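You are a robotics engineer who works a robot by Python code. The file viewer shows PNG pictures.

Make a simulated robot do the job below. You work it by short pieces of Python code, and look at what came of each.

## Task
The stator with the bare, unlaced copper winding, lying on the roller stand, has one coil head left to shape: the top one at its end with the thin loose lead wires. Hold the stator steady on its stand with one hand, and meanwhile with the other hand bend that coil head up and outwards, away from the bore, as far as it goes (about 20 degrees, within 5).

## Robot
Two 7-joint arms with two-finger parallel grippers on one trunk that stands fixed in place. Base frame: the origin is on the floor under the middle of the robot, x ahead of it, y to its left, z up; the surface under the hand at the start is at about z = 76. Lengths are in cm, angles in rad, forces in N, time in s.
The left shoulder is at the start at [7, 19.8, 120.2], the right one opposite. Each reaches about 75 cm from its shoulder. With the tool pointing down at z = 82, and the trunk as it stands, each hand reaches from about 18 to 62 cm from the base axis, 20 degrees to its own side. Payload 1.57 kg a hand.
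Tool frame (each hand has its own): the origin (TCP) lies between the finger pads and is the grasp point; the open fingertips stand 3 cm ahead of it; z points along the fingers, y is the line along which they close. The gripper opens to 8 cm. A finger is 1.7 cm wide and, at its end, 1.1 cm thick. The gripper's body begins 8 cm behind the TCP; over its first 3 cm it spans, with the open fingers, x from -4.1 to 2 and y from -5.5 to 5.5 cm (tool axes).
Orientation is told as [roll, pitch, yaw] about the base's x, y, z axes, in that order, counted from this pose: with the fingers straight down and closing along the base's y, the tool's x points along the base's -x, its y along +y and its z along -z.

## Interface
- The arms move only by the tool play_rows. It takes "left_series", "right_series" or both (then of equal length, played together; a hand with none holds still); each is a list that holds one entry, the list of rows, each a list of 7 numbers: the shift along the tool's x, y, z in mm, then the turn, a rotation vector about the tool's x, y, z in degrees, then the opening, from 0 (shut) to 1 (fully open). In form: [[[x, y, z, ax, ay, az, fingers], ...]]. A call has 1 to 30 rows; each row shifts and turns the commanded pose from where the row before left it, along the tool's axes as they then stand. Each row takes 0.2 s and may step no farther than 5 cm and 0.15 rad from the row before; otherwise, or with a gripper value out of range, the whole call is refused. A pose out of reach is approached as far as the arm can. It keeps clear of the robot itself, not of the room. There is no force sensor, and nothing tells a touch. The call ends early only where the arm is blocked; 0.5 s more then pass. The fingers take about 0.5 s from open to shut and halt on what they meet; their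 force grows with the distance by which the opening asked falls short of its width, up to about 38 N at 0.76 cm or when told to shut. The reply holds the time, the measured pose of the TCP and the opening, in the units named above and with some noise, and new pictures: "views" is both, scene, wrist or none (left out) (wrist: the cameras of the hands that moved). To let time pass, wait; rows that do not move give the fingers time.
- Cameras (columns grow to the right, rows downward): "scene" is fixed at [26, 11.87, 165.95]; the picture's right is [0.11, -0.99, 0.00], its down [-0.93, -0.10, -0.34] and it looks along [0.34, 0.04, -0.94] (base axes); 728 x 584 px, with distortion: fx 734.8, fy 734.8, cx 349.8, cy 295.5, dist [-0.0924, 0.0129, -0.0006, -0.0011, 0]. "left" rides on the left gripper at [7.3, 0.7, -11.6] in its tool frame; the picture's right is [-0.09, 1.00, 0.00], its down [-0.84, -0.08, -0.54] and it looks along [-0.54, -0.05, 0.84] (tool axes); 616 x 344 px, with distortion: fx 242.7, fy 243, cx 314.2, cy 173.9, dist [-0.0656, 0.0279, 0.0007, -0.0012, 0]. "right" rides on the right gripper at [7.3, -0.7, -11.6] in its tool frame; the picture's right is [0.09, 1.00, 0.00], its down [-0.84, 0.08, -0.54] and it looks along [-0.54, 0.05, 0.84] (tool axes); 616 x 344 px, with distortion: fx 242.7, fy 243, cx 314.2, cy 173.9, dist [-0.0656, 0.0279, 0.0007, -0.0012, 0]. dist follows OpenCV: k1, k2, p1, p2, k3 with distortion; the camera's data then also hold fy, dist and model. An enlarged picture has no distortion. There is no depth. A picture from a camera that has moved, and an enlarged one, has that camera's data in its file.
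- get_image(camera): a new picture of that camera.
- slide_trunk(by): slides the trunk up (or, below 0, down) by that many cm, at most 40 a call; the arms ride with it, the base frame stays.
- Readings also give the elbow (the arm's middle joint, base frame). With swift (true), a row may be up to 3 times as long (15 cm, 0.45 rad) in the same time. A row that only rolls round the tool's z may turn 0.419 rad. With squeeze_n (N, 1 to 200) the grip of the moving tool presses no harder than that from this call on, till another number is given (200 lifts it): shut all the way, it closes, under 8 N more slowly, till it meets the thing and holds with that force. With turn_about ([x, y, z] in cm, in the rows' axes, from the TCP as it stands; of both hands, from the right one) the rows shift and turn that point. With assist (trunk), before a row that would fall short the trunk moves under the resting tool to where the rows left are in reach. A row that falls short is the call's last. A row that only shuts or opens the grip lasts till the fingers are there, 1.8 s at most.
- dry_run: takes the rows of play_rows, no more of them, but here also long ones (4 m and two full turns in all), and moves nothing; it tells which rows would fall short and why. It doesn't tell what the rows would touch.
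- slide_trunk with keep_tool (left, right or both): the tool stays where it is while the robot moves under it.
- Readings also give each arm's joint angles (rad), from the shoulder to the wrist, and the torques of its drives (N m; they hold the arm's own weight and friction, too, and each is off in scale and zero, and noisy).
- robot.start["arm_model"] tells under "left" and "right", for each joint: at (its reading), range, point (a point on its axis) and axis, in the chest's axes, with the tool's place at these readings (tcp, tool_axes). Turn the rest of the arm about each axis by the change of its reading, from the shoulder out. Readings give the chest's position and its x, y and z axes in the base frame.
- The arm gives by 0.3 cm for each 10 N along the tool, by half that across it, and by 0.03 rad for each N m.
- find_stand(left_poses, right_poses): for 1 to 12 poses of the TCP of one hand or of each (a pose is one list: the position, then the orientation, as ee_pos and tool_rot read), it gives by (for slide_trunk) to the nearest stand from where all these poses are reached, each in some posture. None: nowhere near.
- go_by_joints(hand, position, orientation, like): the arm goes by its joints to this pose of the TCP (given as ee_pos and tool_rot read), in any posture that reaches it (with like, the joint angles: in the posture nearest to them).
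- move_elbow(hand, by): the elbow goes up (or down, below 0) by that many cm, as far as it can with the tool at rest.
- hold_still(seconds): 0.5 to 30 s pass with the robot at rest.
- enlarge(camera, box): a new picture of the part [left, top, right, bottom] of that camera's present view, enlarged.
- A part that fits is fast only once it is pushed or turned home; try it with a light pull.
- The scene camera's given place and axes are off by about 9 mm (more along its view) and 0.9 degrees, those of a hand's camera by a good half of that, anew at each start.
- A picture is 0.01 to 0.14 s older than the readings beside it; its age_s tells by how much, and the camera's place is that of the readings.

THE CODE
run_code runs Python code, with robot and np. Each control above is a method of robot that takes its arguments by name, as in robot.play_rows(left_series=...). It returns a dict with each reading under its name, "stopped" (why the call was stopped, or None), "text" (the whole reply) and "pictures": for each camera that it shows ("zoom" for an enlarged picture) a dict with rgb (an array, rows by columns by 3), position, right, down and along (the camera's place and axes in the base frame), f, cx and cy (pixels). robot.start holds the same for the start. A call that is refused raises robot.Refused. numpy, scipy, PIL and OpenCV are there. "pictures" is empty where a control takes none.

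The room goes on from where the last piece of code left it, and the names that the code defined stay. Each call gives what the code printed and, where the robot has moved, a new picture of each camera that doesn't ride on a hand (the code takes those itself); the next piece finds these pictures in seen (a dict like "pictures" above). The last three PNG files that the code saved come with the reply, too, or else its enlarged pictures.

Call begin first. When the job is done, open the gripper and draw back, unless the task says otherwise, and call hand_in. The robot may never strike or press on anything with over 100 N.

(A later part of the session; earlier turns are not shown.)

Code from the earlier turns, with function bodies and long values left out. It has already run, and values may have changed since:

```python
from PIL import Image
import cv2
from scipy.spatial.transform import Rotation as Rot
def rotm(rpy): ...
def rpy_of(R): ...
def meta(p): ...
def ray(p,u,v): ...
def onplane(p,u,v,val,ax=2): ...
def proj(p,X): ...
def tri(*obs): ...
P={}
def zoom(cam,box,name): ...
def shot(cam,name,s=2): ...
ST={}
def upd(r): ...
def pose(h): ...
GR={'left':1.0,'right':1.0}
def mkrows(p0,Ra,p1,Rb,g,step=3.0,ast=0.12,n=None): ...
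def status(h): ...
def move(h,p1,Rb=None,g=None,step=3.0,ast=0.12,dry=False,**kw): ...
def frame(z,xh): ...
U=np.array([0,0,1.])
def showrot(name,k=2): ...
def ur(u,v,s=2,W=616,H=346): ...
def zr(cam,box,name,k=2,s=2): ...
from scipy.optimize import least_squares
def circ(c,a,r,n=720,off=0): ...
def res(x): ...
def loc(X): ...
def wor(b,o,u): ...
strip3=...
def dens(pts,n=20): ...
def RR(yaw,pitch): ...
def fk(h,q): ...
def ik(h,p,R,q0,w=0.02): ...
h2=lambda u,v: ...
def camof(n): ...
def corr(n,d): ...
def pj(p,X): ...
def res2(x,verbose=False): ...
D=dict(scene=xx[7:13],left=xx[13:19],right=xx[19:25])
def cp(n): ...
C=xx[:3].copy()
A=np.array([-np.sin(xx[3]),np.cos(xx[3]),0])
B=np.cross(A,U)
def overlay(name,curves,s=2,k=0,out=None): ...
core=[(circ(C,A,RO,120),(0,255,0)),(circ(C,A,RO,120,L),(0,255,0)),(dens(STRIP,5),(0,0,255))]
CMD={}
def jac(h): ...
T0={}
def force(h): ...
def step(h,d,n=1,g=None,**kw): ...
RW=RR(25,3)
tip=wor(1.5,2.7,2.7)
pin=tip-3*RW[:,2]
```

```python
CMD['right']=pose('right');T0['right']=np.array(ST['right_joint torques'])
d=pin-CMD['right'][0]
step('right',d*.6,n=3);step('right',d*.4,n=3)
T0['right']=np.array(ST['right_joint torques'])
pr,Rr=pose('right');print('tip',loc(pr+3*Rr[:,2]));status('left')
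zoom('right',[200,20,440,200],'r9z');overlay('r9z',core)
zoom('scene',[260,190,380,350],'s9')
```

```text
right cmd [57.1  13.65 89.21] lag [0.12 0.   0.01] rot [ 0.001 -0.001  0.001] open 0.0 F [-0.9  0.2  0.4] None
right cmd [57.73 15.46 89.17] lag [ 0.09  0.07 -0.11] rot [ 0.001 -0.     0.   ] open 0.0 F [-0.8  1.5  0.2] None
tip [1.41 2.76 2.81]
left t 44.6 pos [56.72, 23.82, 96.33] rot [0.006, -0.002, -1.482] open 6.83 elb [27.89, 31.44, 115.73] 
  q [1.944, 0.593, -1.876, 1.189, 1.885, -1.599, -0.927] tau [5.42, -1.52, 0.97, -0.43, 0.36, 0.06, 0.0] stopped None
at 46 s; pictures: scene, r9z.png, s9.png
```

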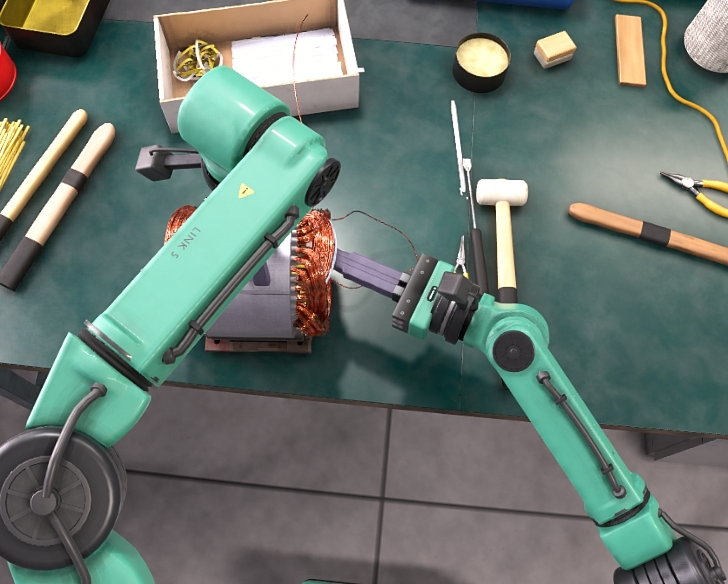

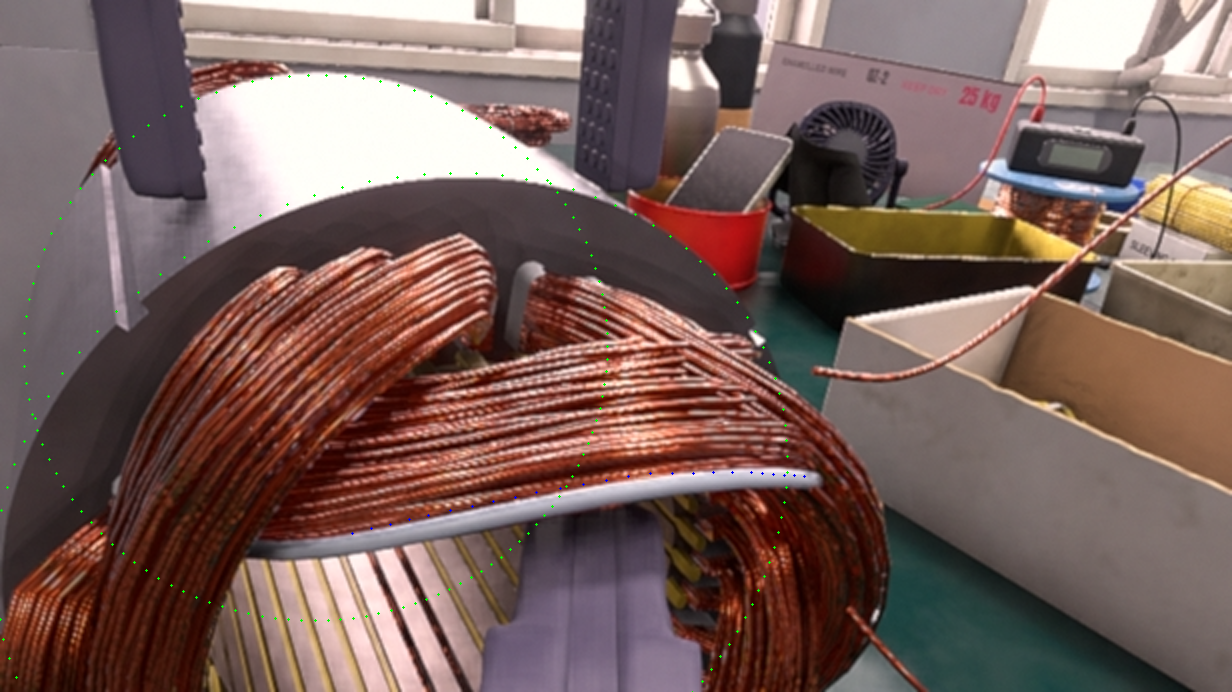

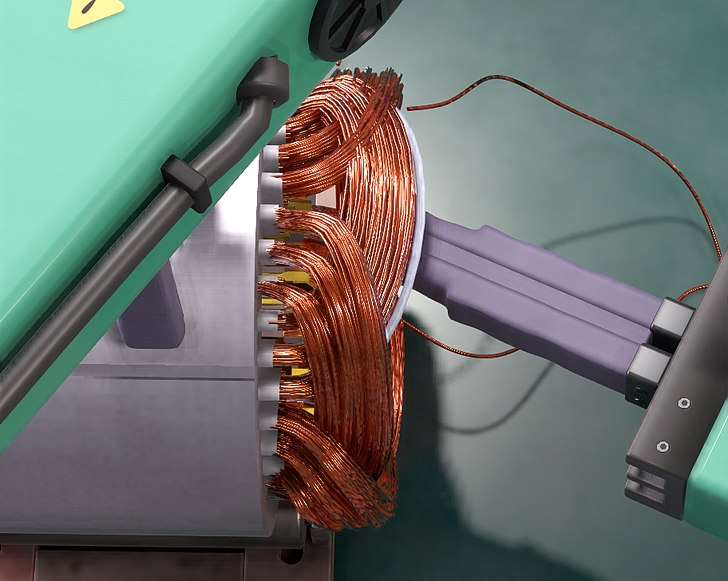

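```python
step('right',0.25*B+0.3*U)
for i in range(6):
    lag=step('right',0.3*U+0.03*B,n=2)
    if force('right')[2]>22 or lag[2]>.6: break
pr,Rr=pose('right');print('tip',loc(pr+3*Rr[:,2]));status('left')
zoom('right',[200,20,440,200],'r10z');overlay('r10z',core)
zoom('scene',[260,190,380,350],'s10')
```

```text
right cmd [57.97 15.48 89.47] lag [ 0.18  0.02 -0.13] rot [-0.001  0.    -0.002] open 0.0 F [ 5.8  5.3 -0.5] None
right cmd [58.   15.48 89.77] lag [ 0.07  0.07 -0.02] rot [ 0.  0. -0.] open 0.0 F [1.6 0.6 0.2] None
right cmd [58.03 15.48 90.07] lag [ 0.06 -0.05  0.07] rot [-0.002  0.001  0.001] open 0.0 F [0.7 0.7 3.2] None
right cmd [58.06 15.49 90.37] lag [ 0.09 -0.04  0.36] rot [-0.005  0.004 -0.001] open 0.0 F [-2.6 -1.9 12.4] None
right cmd [58.09 15.49 90.67] lag [ 0.05 -0.    0.45] rot [-0.01   0.004 -0.001] open 0.0 F [-3.7 -3.8 19.4] None
right cmd [58.12 15.49 90.97] lag [ 0.15 -0.1   0.38] rot [-0.008  0.004  0.001] open 0.0 F [-0.3 -0.8 19. ] None
right cmd [58.15 15.49 91.27] lag [ 0.03 -0.1   0.29] rot [-0.011  0.008  0.005] open 0.0 F [-3.3 -6.  20.5] None
tip [1.89 2.6  4.47]
left t 53.5 pos [56.91, 23.81, 96.41] rot [0.003, 0.001, -1.483] open 6.55 elb [28.23, 31.59, 115.59] 
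  q [1.948, 0.597, -1.873, 1.196, 1.885, -1.602, -0.923] tau [4.32, -0.72, 0.09, -0.64, -0.1, 0.46, 0.02] stopped None
at 54 s; pictures: scene, r10z.png, s10.png
```

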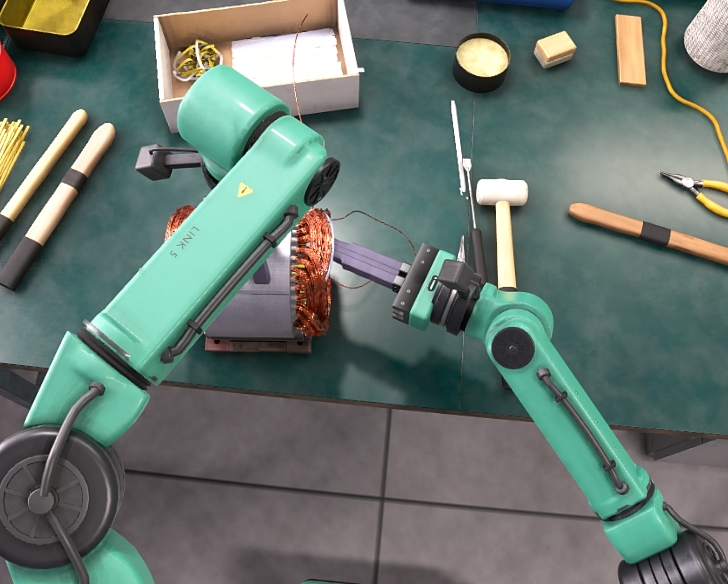

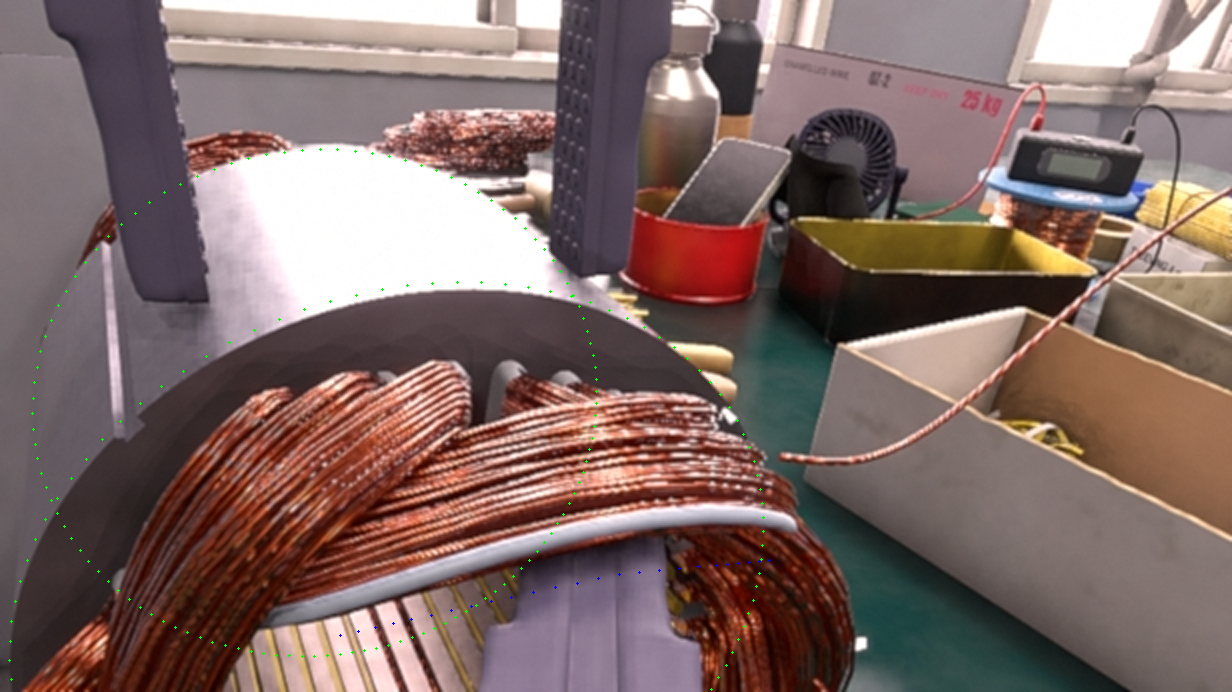

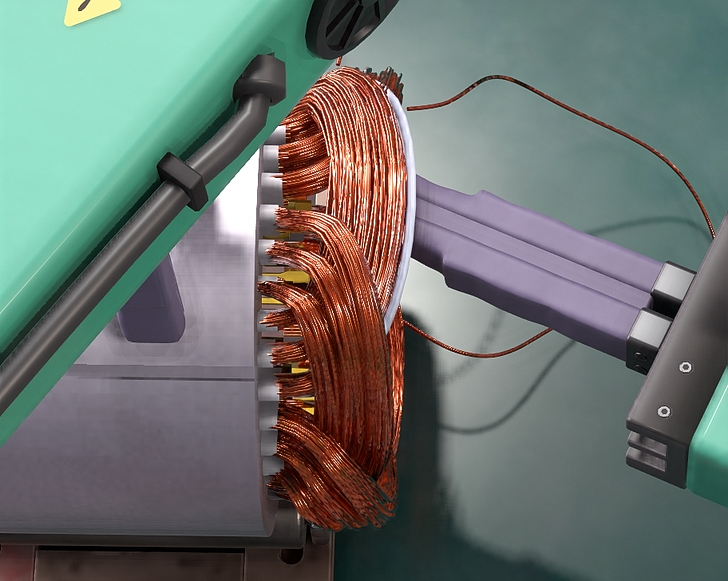

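```python
for i in range(8):
    lag=step('right',0.2*U+0.02*B,n=2)
    print('   z',ST['right_ee_pos'][2],'left',ST['left_ee_pos'],ST['left_opening'],force('left'))
    if force('right')[2]>31 or lag[2]>.85: break
pr,Rr=pose('right');print('tip',loc(pr+3*Rr[:,2]));status('left')
zoom('right',[200,20,440,200],'r11z');overlay('r11z',core)
zoom('scene',[260,190,380,350],'s11')
```

```text
right cmd [58.17 15.5  91.47] lag [ 0.05 -0.09  0.47] rot [-0.011  0.011  0.006] open 0.0 F [-4.4 -6.5 23.7] None
   z 91.0 left [56.91, 23.81, 96.41] 6.55 [  3.4   0.6 -21. ]
right cmd [58.19 15.5  91.67] lag [ 0.06 -0.08  0.66] rot [-0.016  0.014  0.009] open 0.0 F [-2.8 -6.3 27.3] None
   z 91.01 left [56.91, 23.81, 96.41] 6.55 [  3.3   0.2 -21.1]
right cmd [58.21 15.5  91.87] lag [ 0.08 -0.08  0.84] rot [-0.02   0.016  0.008] open 0.0 F [-3.9 -7.2 31. ] None
   z 91.03 left [56.92, 23.81, 96.41] 6.55 [  4.3   0.9 -21.1]
right cmd [58.23 15.5  92.07] lag [ 0.2  -0.05  0.99] rot [-0.026  0.02   0.006] open 0.0 F [-4.3 -8.2 33.9] None
   z 91.08 left [56.92, 23.81, 96.41] 6.55 [  4.7   1.1 -21.2]
tip [1.79 2.63 4.52]
left t 58.8 pos [56.92, 23.81, 96.41] rot [0.006, -0.002, -1.484] open 6.55 elb [28.23, 31.59, 115.59] 
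  q [1.95, 0.599, -1.873, 1.199, 1.887, -1.604, -0.922] tau [4.53, -0.52, -0.2, -0.79, -0.42, 0.7, 0.02] stopped None
at 60 s; pictures: scene, r11z.png, s11.png
```

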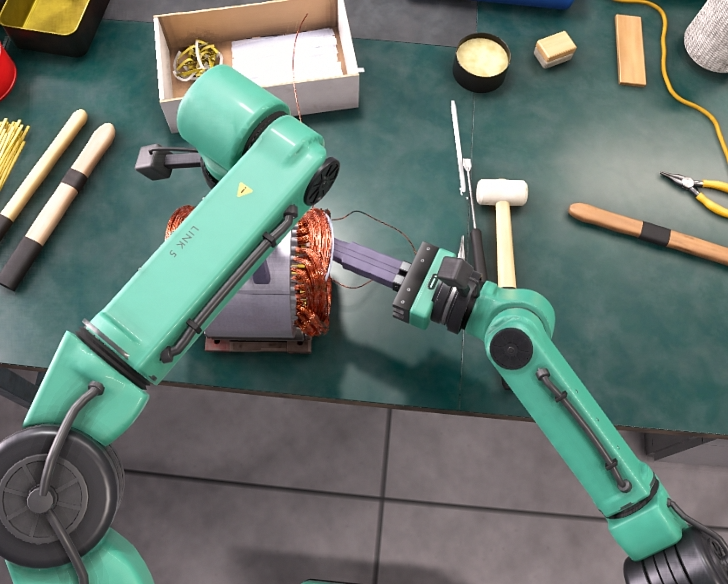

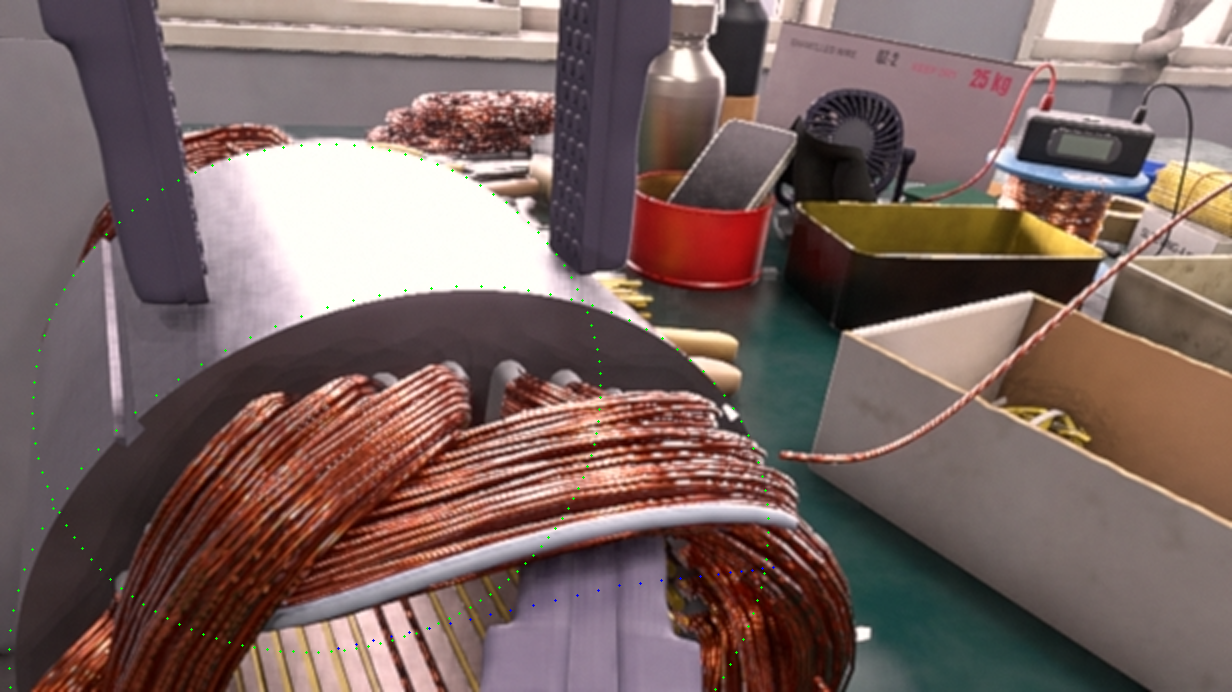

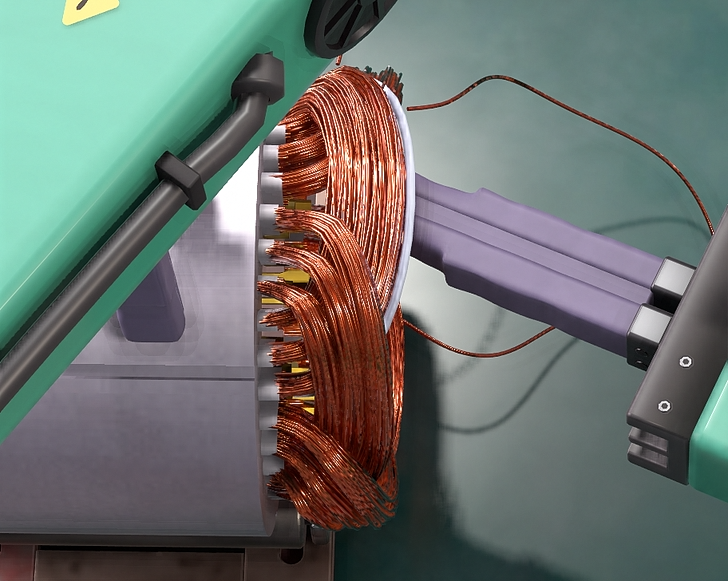

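```python
step('right',-0.9*U-0.1*B,n=3)
step('right',-0.9*U-0.1*B,n=3)
zoom('scene',[260,190,380,350],'s12')
p8=P['r8z'];
step('right',pin-CMD['right'][0],n=3)
zr('right',[200,20,440,200],'r12z',k=0)
step('right',-5*RW[:,2],n=5)
zr('right',[215,30,415,190],'r13z',k=0)
overlay('r12z',core);overlay('r13z',core);Image.fromarray(P['s12']['rgb']).save('s12.png')
status('left')
```

```text
right cmd [58.13 15.49 91.17] lag [ 0.11 -0.07  0.12] rot [-0.013  0.014  0.007] open 0.0 F [ 1.4 -2.5 17.3] None
right cmd [58.03 15.48 90.27] lag [ 0.15 -0.02  0.01] rot [0.001 0.004 0.001] open 0.0 F [1.5 0.5 0.2] None
right cmd [57.73 15.46 89.17] lag [ 0.08 -0.04 -0.05] rot [ 0.001  0.004 -0.   ] open 0.0 F [ 3.7  2.4 -0.1] None
right cmd [56.01 10.77 89.43] lag [0.06 0.08 0.11] rot [ 0.001  0.003 -0.001] open 0.0 F [ 2.1 -0.3  0.2] None
left t 68.1 pos [56.87, 23.79, 96.42] rot [0.009, 0.001, -1.48] open 6.47 elb [28.23, 31.59, 115.59] 
  q [1.946, 0.595, -1.874, 1.192, 1.881, -1.599, -0.927] tau [5.04, -1.54, 0.71, 0.26, 0.58, 0.1, 0.07] stopped None
at 68 s; pictures: scene, r12z.png, r13z.png, s12.png
```

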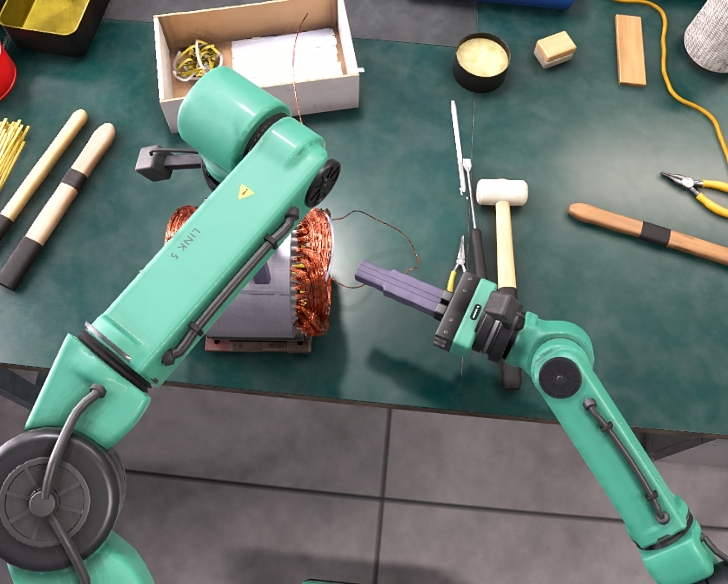

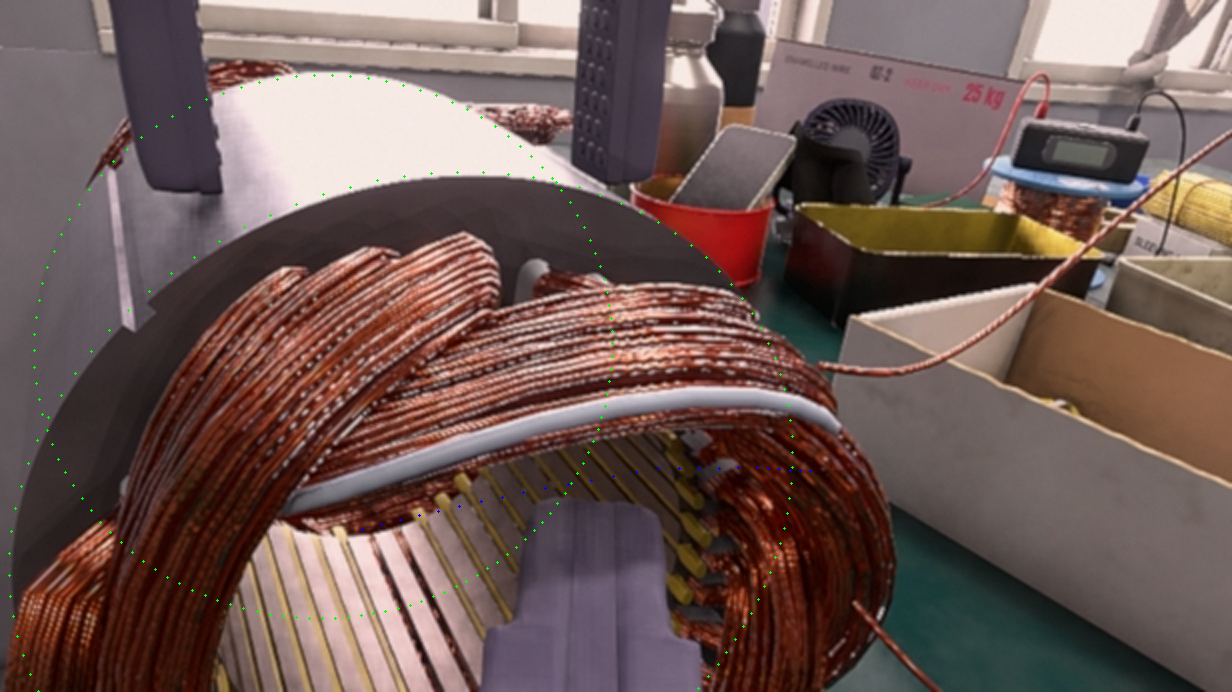

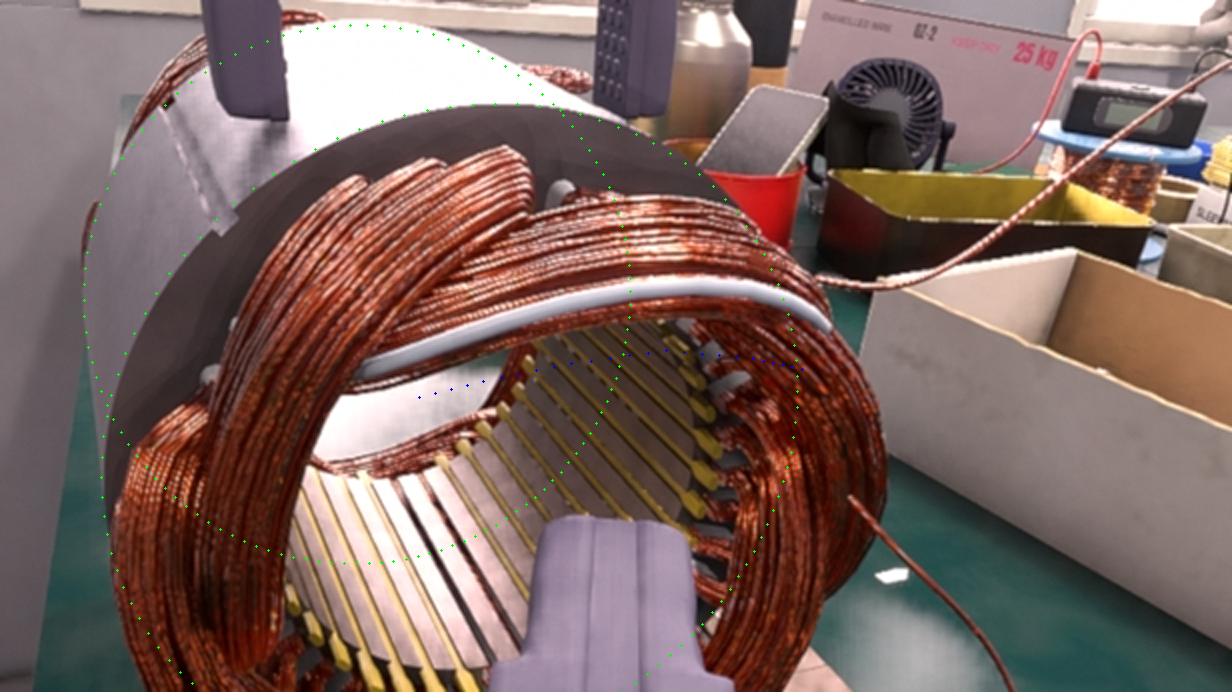

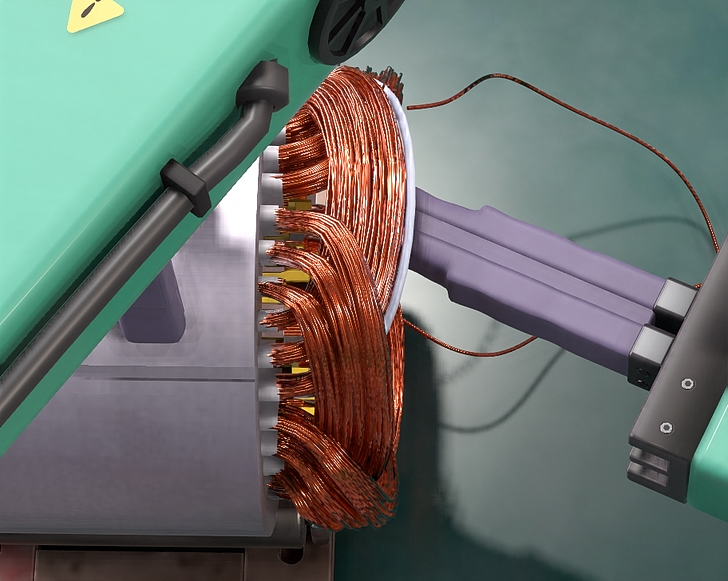

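```python
def trace(n,guide,half,horiz=True):
    im=P[n]['rgb'].astype(float);g=np.array(guide,float);out=[]
    if not horiz: im=im.transpose(1,0,2);g=g[:,::-1]
    o=np.argsort(g[:,0]);g=g[o]
    for u in range(int(g[0,0])+2,int(g[-1,0])-1,6):
        v0=int(round(np.interp(u,g[:,0],g[:,1])));col=im[v0-half:v0+half+1,u-1:u+2].mean(1)
        m=(col[:,2]>col[:,0]*0.99)&(col[:,2]>=col[:,1]*1.0)&(col[:,2]>60)
        idx=np.where(m)[0]
        if len(idx)<3: continue
        runs=np.split(idx,np.where(np.diff(idx)>1)[0]+1);r_=max(runs,key=len)
        if len(r_)<3 or r_[0]==0 or r_[-1]==2*half: continue
        v=v0-half+r_.mean();out.append((u,v) if horiz else (v,u))
    return np.array(out)
TR={}
TR['r8z']=trace('r8z',[h2(*q) for q in [(330,408),(400,402),(500,380),(600,360),(680,354),(750,357),(812,370)]],9)
TR['r9z']=trace('r9z',[h2(*q) for q in [(260,550),(350,542),(450,525),(550,503),(650,486),(750,478),(815,480)]],11)
TR['r12z']=trace('r12z',[h2(*q) for q in [(295,503),(380,478),(480,442),(580,414),(680,398),(760,399),(800,408),(835,425)]],12)
TR['r13z']=trace('r13z',[h2(*q) for q in [(365,372),(450,337),(530,310),(620,291),(700,286),(770,295),(825,322)]],10)
TR['r3zz']=trace('r3zz',strip3,10)
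TR['s9']=trace('s9',[(401,112),(414,150),(420,200),(416,250),(405,295),(390,335)],10,False)
TR['s12']=trace('s12',[(386,86),(402,120),(410,170),(410,220),(402,280),(388,328)],10,False)
ims=[]
for n in TR:
    im=P[n]['rgb'].copy()
    for u,v in TR[n]: cv2.circle(im,(int(round(u)),int(round(v))),1,(0,255,0),-1)
    if n[0]=='s': im=im[50:396,50:666]
    ims.append(im)
ims.append(ims[0]*0)
Image.fromarray(np.vstack([np.hstack(ims[i:i+2]) for i in range(0,8,2)])).save('tr.png')
```

```text
at 68 s; pictures: tr.png
```

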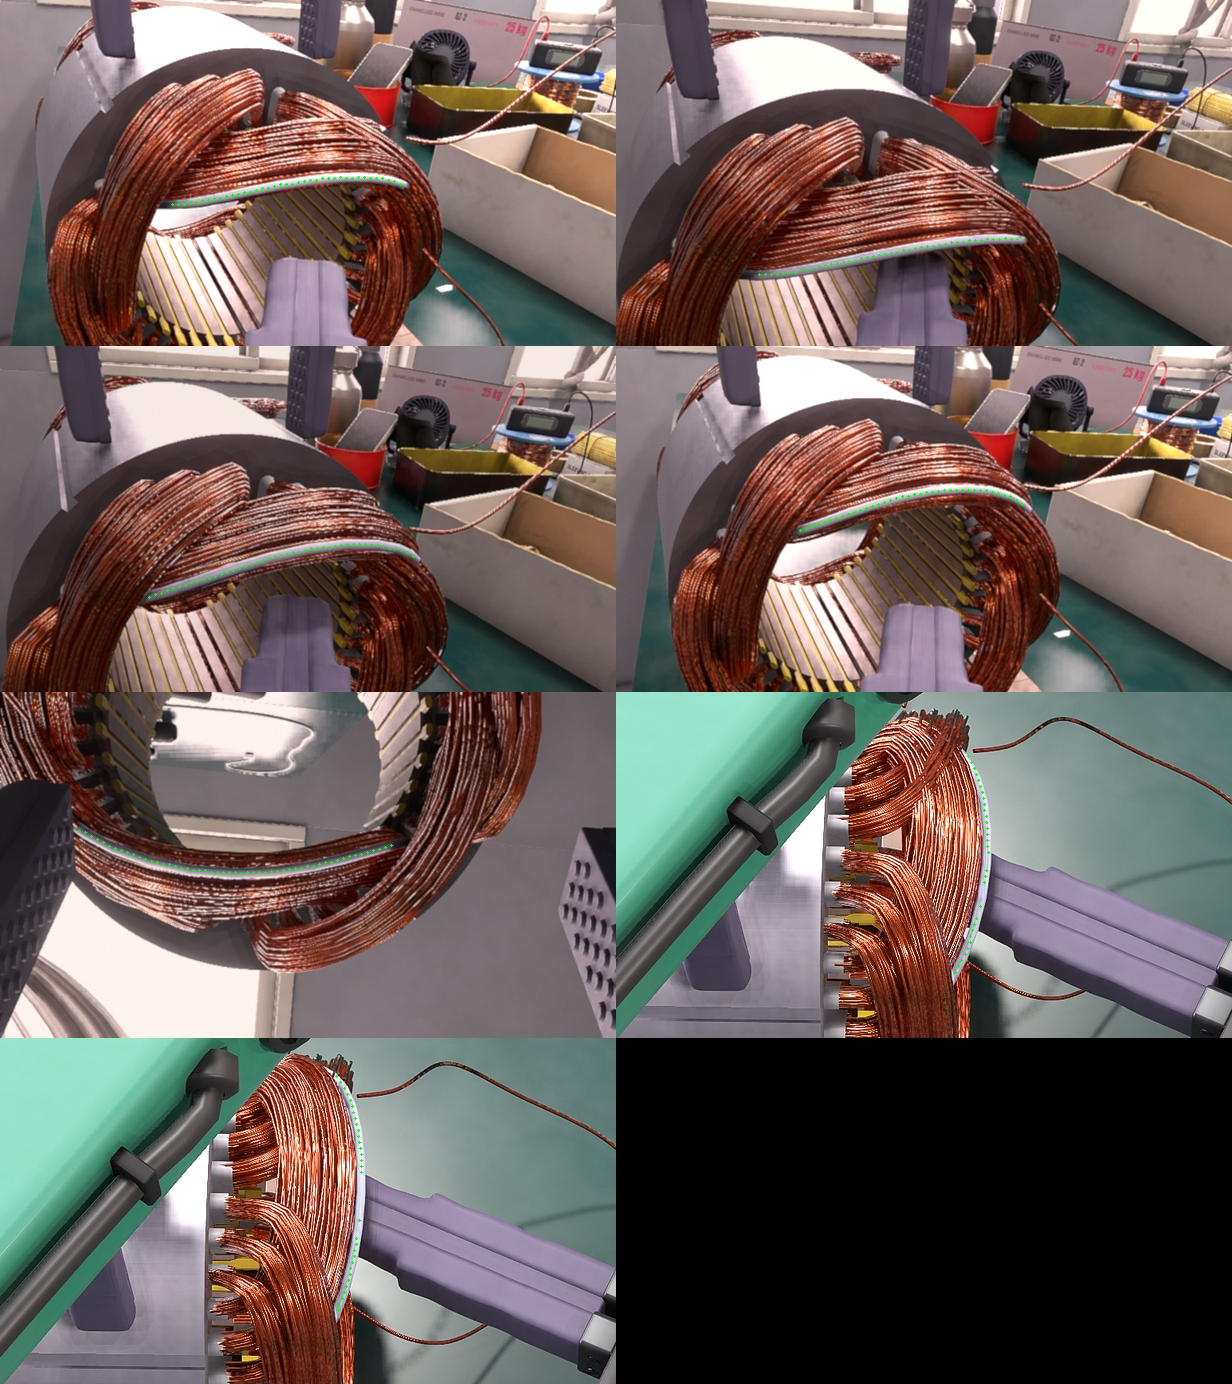

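```python
stat={'ld1':{'r8z':h2(848,497),'r13z':h2(851,496),'r9z':h2(849,608),'r12z':h2(856,602),'s9':(408,108),'s12':(408,108),'r3zz':ur(1172,640)},
'ld3':{'r8z':h2(813,277),'r13z':h2(818,279),'r9z':h2(814,371),'r12z':h2(820,366),'s9':(338,66),'s12':(338,66)},
'gr':{'r8z':h2(206,224),'r13z':h2(219,235),'r9z':h2(126,331),'r12z':h2(133,331),'s9':(255,379),'s12':(255,379)},
'nb':{'r8z':h2(500,138),'r13z':h2(507,146),'r9z':h2(460,234),'r12z':h2(467,233)}}
ends={'r8z':h2(819,372),'r9z':h2(822,481),'s9':(398,109),'r12z':h2(840,430),'r13z':h2(831,329),'s12':(383,82)}
after={'r12z','r13z','s12'}
views=list(TR);wv=[v for v in views if v[0]=='r']
sk=list(stat);SX0=[tri(*[(cp(n),*q) for n,q in stat[k].items()])[0] for k in sk]
bb=np.linspace(-4.5,5.6,300)
def res3(x,fix=None,verbose=False):
    co,cu=x[0:5],x[5:10];be=x[10];oh,uh,phi,th=x[11:15]
    if fix is not None: th=fix
    def curve(b):
        t=(b-.7)/4;return C+np.outer(b,B)-np.outer(np.polyval(co,t),A)+np.outer(np.polyval(cu,t),U)
    ax=-(B*np.cos(phi)-U*np.sin(phi));H=wor(0,oh,uh);Rm=Rot.from_rotvec(ax*th).as_matrix()
    X=curve(bb);E=curve(np.array([be]));out=[]
    for n in views:
        d=D[camof(n)].copy()
        if n in wv: i=wv.index(n);dd=x[27+6*i:33+6*i];d=d+dd;out+=list(dd[:3]/.1)+list(dd[3:]/.004)
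        p=corr(n,d);T=(lambda Y:(Y-H)@Rm.T+H) if n in after else (lambda Y:Y)
        uv=pj(p,T(X));o=[]
        for q in TR[n]:
            i=min(np.linalg.norm(uv-q,axis=1).argmin(),298);t=uv[i+1]-uv[i];t/=np.linalg.norm(t);e=q-uv[i];o.append((e[0]*t[1]-e[1]*t[0])/1.0)
        out+=o;o2=[]
        if n in ends: o2+=list((pj(p,T(E))[0]-ends[n])/1.5)
        for j,k in enumerate(sk):
            if n in stat[k]: o2+=list((pj(p,x[15+3*j:18+3*j])[0]-stat[k][n])/1.0)
        out+=o2
        if verbose: print(n,round(np.std(o),2),np.round(o2,1))
    if verbose:
        for b in (-3,.7,4.9): Y=curve(np.array([b]));print(loc(Y[0]),'->',loc(((Y-H)@Rm.T+H)[0]))
    return np.array(out)
x0=np.r_[[0,0,-.8,0,4.5],[0,0,-.9,0,4.9],4.9,1,4.3,.15,.3,np.ravel(SX0),np.zeros(6*len(wv))]
f3=least_squares(res3,x0,loss='soft_l1',x_scale='jac',max_nfev=50)
res3(f3.x,verbose=True);cov=np.linalg.pinv(f3.jac.T@f3.jac)
print('hinge o,u',f3.x[11:13].round(2),'phi',np.degrees(f3.x[13]).round(1),'theta',np.degrees(f3.x[14]).round(1),'+-',np.degrees(np.sqrt(cov[14,14])).round(1),'cost',f3.cost)
```

```text
r8z 0.36 [ 0.   0.1 -0.2  0.2 -0.1 -0.2  0.3  1.2  0.   0.1]
r9z 0.45 [ 0.2  0.1  0.1 -0.1  0.   0.  -0.3 -0.1  0.4  0.5]
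r12z 0.37 [-0.1 -1.  -0.5  0.3 -0.7  0.2  0.5 -0.6 -0.3 -0.5]
r13z 0.4 [-0.2 -0.1 -0.7  0.5 -1.7  0.3  0.6 -1.1 -0.1 -0.1]
r3zz 0.4 [-0.9  0.6]
s9 0.53 [-4.6 -4.8  0.1 -0.   0.3 -0.7  0.   0.7]
s12 0.4 [ 1.8  3.2  0.1 -0.   0.3 -0.7  0.   0.7]
[-3.    3.61  3.95] -> [-2.88  3.68  4.79]
[0.7  4.71 4.82] -> [0.85 4.43 5.89]
[4.9  3.81 3.93] -> [5.02 3.63 4.79]
hinge o,u [0.11 4.29] phi 7.9 theta 13.7 +- 0.6 cost 42.162949651402755
at 68 s; pictures: none, as the robot has not moved
```

```python
step('left',[0,0,-.2])
RW2=RR(20,15)
tip=wor(1.0,3.25,3.4);pin2=tip-3*RW2[:,2]
move('right',pin2-3.5*RW2[:,2]-0.7*U,RW2,dry=True)
move('right',pin2-3.5*RW2[:,2]-0.7*U,RW2,step=1.0,ast=0.05)
CMD['right']=pose('right')
step('right',pin2-CMD['right'][0],n=5)
T0['right']=np.array(ST['right_joint torques'])
pr,Rr=pose('right');print('tip',loc(pr+3*Rr[:,2]));status('right');status('left')
zoom('right',[200,20,440,200],'r14z');overlay('r14z',core)
zoom('scene',[260,190,380,350],'s14')
```

```text
left cmd [57.03 23.77 95.3 ] lag [ 0.15 -0.02 -1.12] rot [-0.    -0.007  0.002] open 6.45 F [  2.6  -2.5 -24.2] None
2 every row is in reach
right t 72.9 pos [56.64, 11.65, 90.6] rot [0.003, 1.312, -1.837] open 0.0 elb [26.56, -24.35, 93.4] 
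  q [0.841, 0.267, -0.84, 1.461, 1.538, -0.747, 2.395] tau [11.21, -2.59, 5.29, 5.55, 0.0, 0.55, 0.0] stopped None
right cmd [57.55 14.88 90.49] lag [0.11 0.01 0.12] rot [-0.001 -0.    -0.002] open 0.0 F [6.  2.9 0.2] None
tip [0.91 3.26 3.29]
right t 74.4 pos [57.44, 14.87, 90.37] rot [0.006, 1.311, -1.836] open 0.0 elb [27.54, -21.51, 93.94] 
  q [0.892, 0.15, -0.864, 1.325, 1.517, -0.726, 2.372] tau [11.53, -2.81, 5.06, 5.85, -0.16, 0.58, 0.12] stopped None
left t 74.4 pos [56.88, 23.79, 96.42] rot [0.009, 0.001, -1.48] open 6.45 elb [28.22, 31.22, 115.57] 
  q [1.943, 0.59, -1.873, 1.183, 1.881, -1.6, -0.93] tau [2.65, -1.62, 0.12, -0.03, 0.68, 0.46, -0.02] stopped None
at 75 s; pictures: scene, r14z.png, s14.png
```

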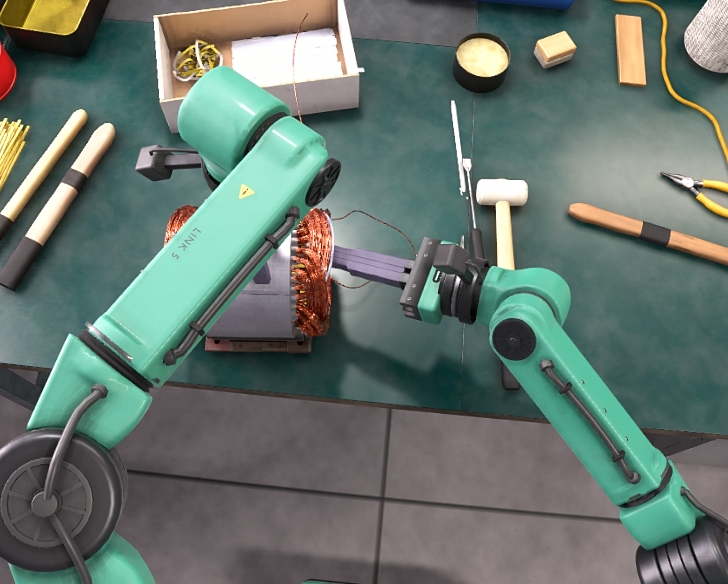

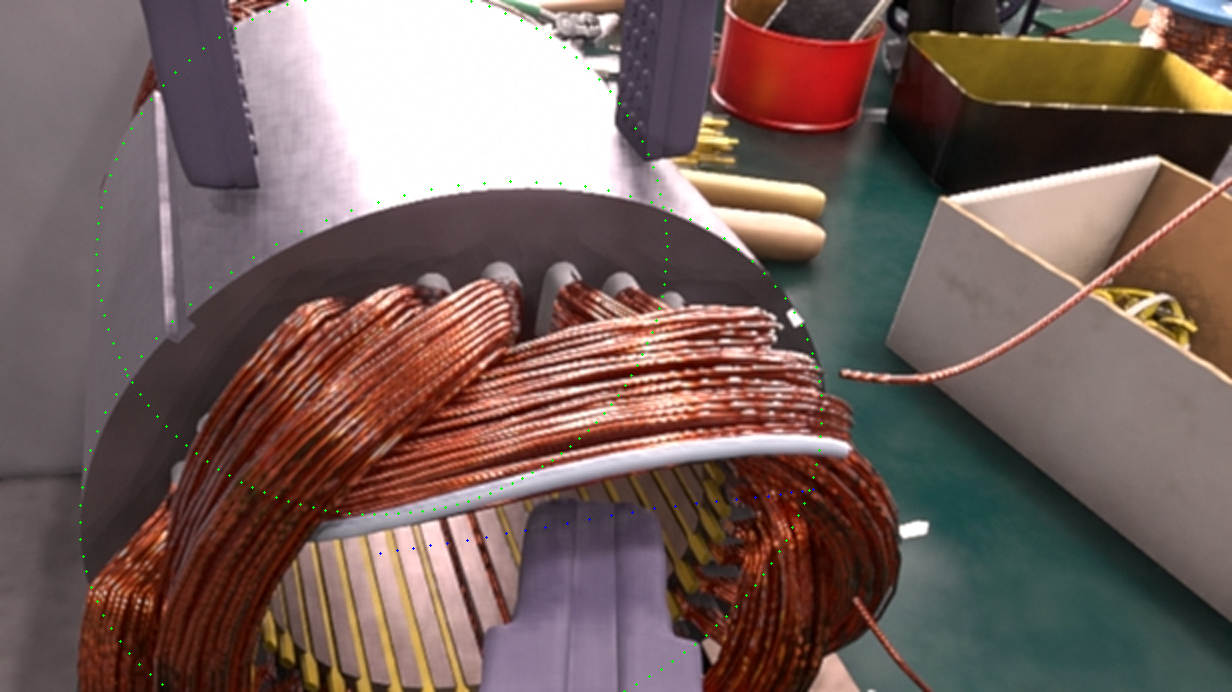

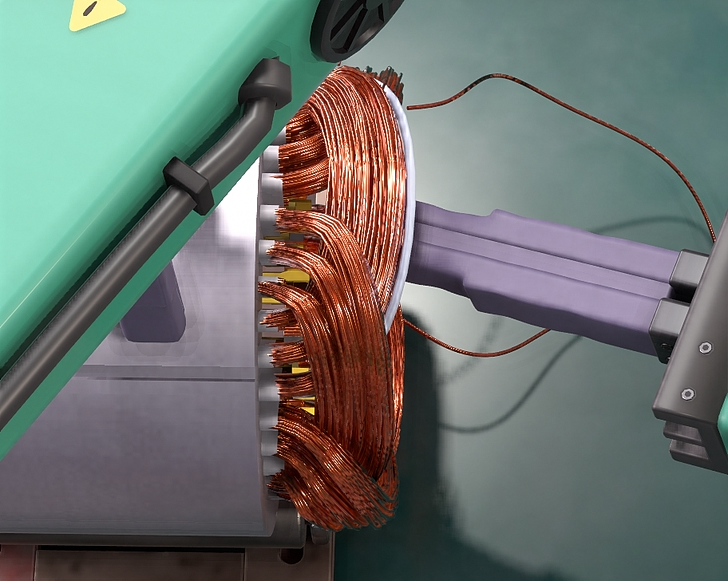

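```python
step('right',0.5*U+0.05*B,n=2)
for i in range(11):
    lag=step('right',0.2*U+0.02*B+0.02*A,n=2)
    pr,Rr=pose('right');print('   tip',loc(pr+3*Rr[:,2]),'left',ST['left_ee_pos'],ST['left_opening'])
    if force('right')[2]>32 or lag[2]>1.0: break
zoom('right',[200,20,440,200],'r15z');overlay('r15z',core)
zoom('scene',[260,190,380,350],'s15')
```

```text
right cmd [57.6  14.89 90.99] lag [0.17 0.07 0.13] rot [ 0.001 -0.001 -0.001] open 0.0 F [-1.4 -2.5  0.6] None
right cmd [57.62 14.91 91.19] lag [-0.   -0.18 -0.01] rot [ 0.001 -0.001 -0.001] open 0.0 F [-1.8 -3.2  0.6] None
   tip [1.11 3.05 4.12] left [56.89, 23.79, 96.42] 6.45
right cmd [57.63 14.93 91.39] lag [-0.06  0.05  0.01] rot [ 0.001 -0.001 -0.001] open 0.0 F [-1.4  0.4  1.6] None
   tip [1.16 3.27 4.3 ] left [56.89, 23.79, 96.42] 6.45
right cmd [57.65 14.95 91.59] lag [ 0.08 -0.01  0.24] rot [-0.006  0.     0.011] open 0.0 F [-0.2  0.4  6.7] None
   tip [1.01 3.17 4.25] left [56.89, 23.79, 96.42] 6.45
right cmd [57.67 14.97 91.79] lag [0.09 0.01 0.42] rot [-0.006  0.001  0.01 ] open 0.0 F [-2.8 -2.1  9.5] None
   tip [1.03 3.17 4.27] left [56.9, 23.79, 96.42] 6.45
right cmd [57.69 15.   91.99] lag [0.11 0.03 0.6 ] rot [-0.012  0.002  0.012] open 0.0 F [-2.8 -2.7 13.2] None
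   tip [1.02 3.17 4.27] left [56.92, 23.8, 96.42] 6.45
right cmd [57.71 15.02 92.19] lag [0.12 0.05 0.79] rot [-0.014  0.004  0.013] open 0.0 F [-3.2 -3.2 17.7] None
   tip [1.03 3.17 4.28] left [56.93, 23.8, 96.42] 6.45
right cmd [57.73 15.04 92.39] lag [0.17 0.13 0.86] rot [-0.018  0.005  0.014] open 0.0 F [ 1.1 -1.1 18.2] None
   tip [0.99 3.23 4.39] left [56.94, 23.8, 96.43] 6.45
right cmd [57.74 15.06 92.59] lag [0.06 0.11 0.85] rot [-0.019  0.005  0.014] open 0.0 F [ 0.1 -2.  19.4] None
   tip [1.11 3.2  4.6 ] left [56.94, 23.8, 96.43] 6.45
right cmd [57.76 15.08 92.79] lag [-0.05 -0.03  1.05] rot [-0.022  0.006  0.015] open 0.0 F [ 2.6  0.6 20.9] None
   tip [1.25 3.05 4.59] left [56.95, 23.8, 96.43] 6.45
at 84 s; pictures: scene, r15z.png, s15.png
```

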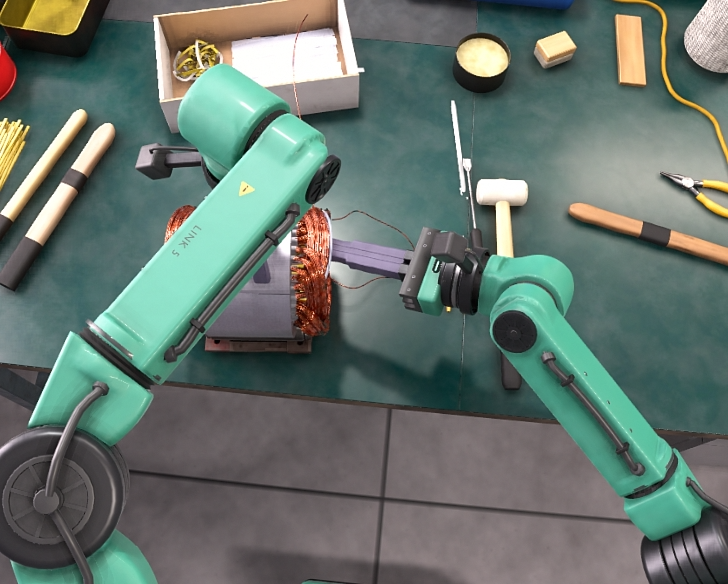

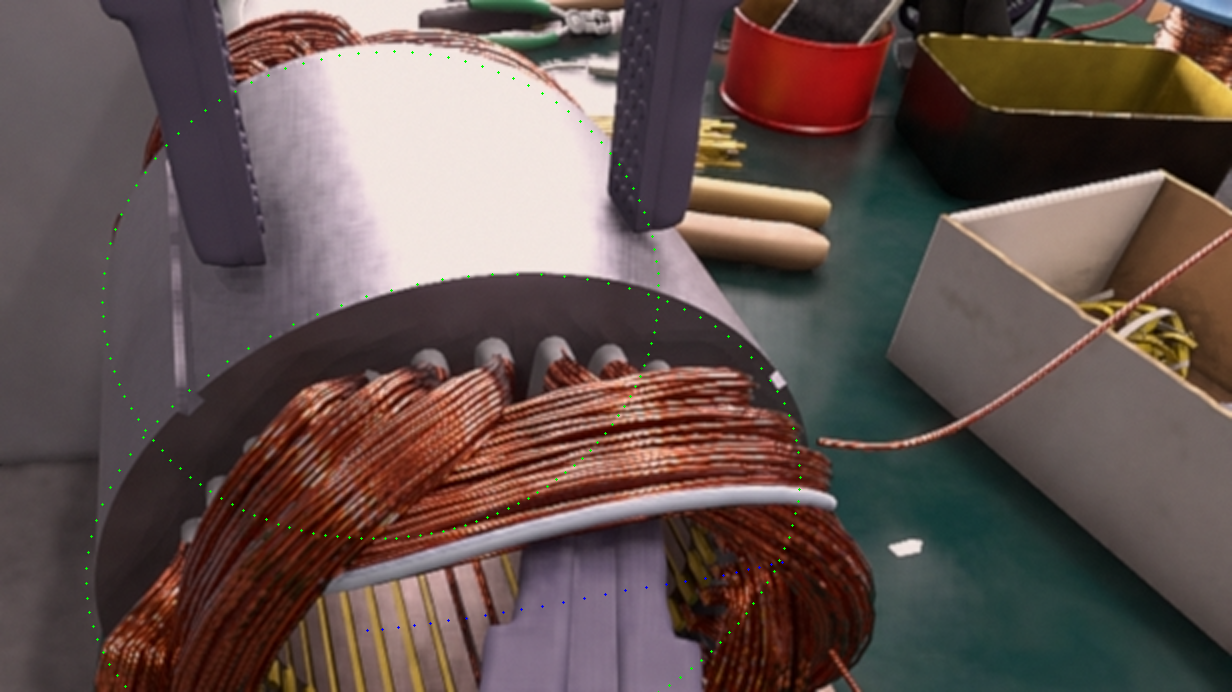

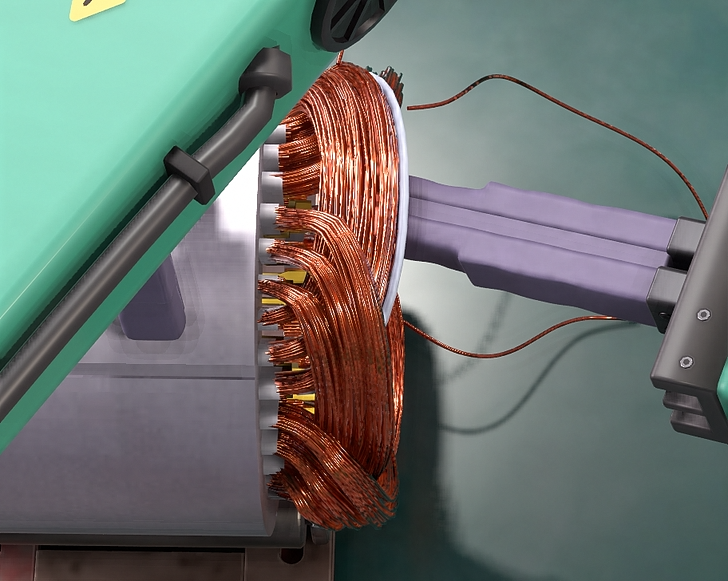

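```python
for i in range(6):
    lag=step('right',0.2*U+0.02*A,n=2)
    pr,Rr=pose('right');print('   tip',loc(pr+3*Rr[:,2]),'left',ST['left_ee_pos'],ST['left_opening'])
    zoom('scene',[260,190,380,350],'s16_%d'%i)
    if force('right')[2]>30 or lag[2]>1.7: break
zoom('right',[200,20,440,200],'r16z');overlay('r16z',core)
Image.fromarray(np.hstack([P[n]['rgb'][40:380,250:450] for n in ['s9','s14','s15']+['s16_%d'%j for j in range(i+1)]])).save('cmp.png')
```

```text
right cmd [57.76 15.1  92.99] lag [-0.06 -0.01  1.23] rot [-0.024  0.007  0.015] open 0.0 F [ 0.8 -0.8 24.3] None
   tip [1.26 3.05 4.61] left [56.87, 23.82, 96.38] 6.44
right cmd [57.76 15.12 93.19] lag [-0.07  0.01  1.42] rot [-0.029  0.009  0.015] open 0.0 F [-3.8 -5.  29.2] None
   tip [1.27 3.06 4.6 ] left [56.87, 23.82, 96.38] 6.44
right cmd [57.76 15.14 93.39] lag [-0.08  0.03  1.61] rot [-0.033  0.011  0.019] open 0.0 F [-1.2 -1.7 30.9] None
   tip [1.26 3.06 4.6 ] left [56.88, 23.83, 96.38] 6.44
at 89 s; pictures: scene, s16_2.png, r16z.png, cmp.png
```

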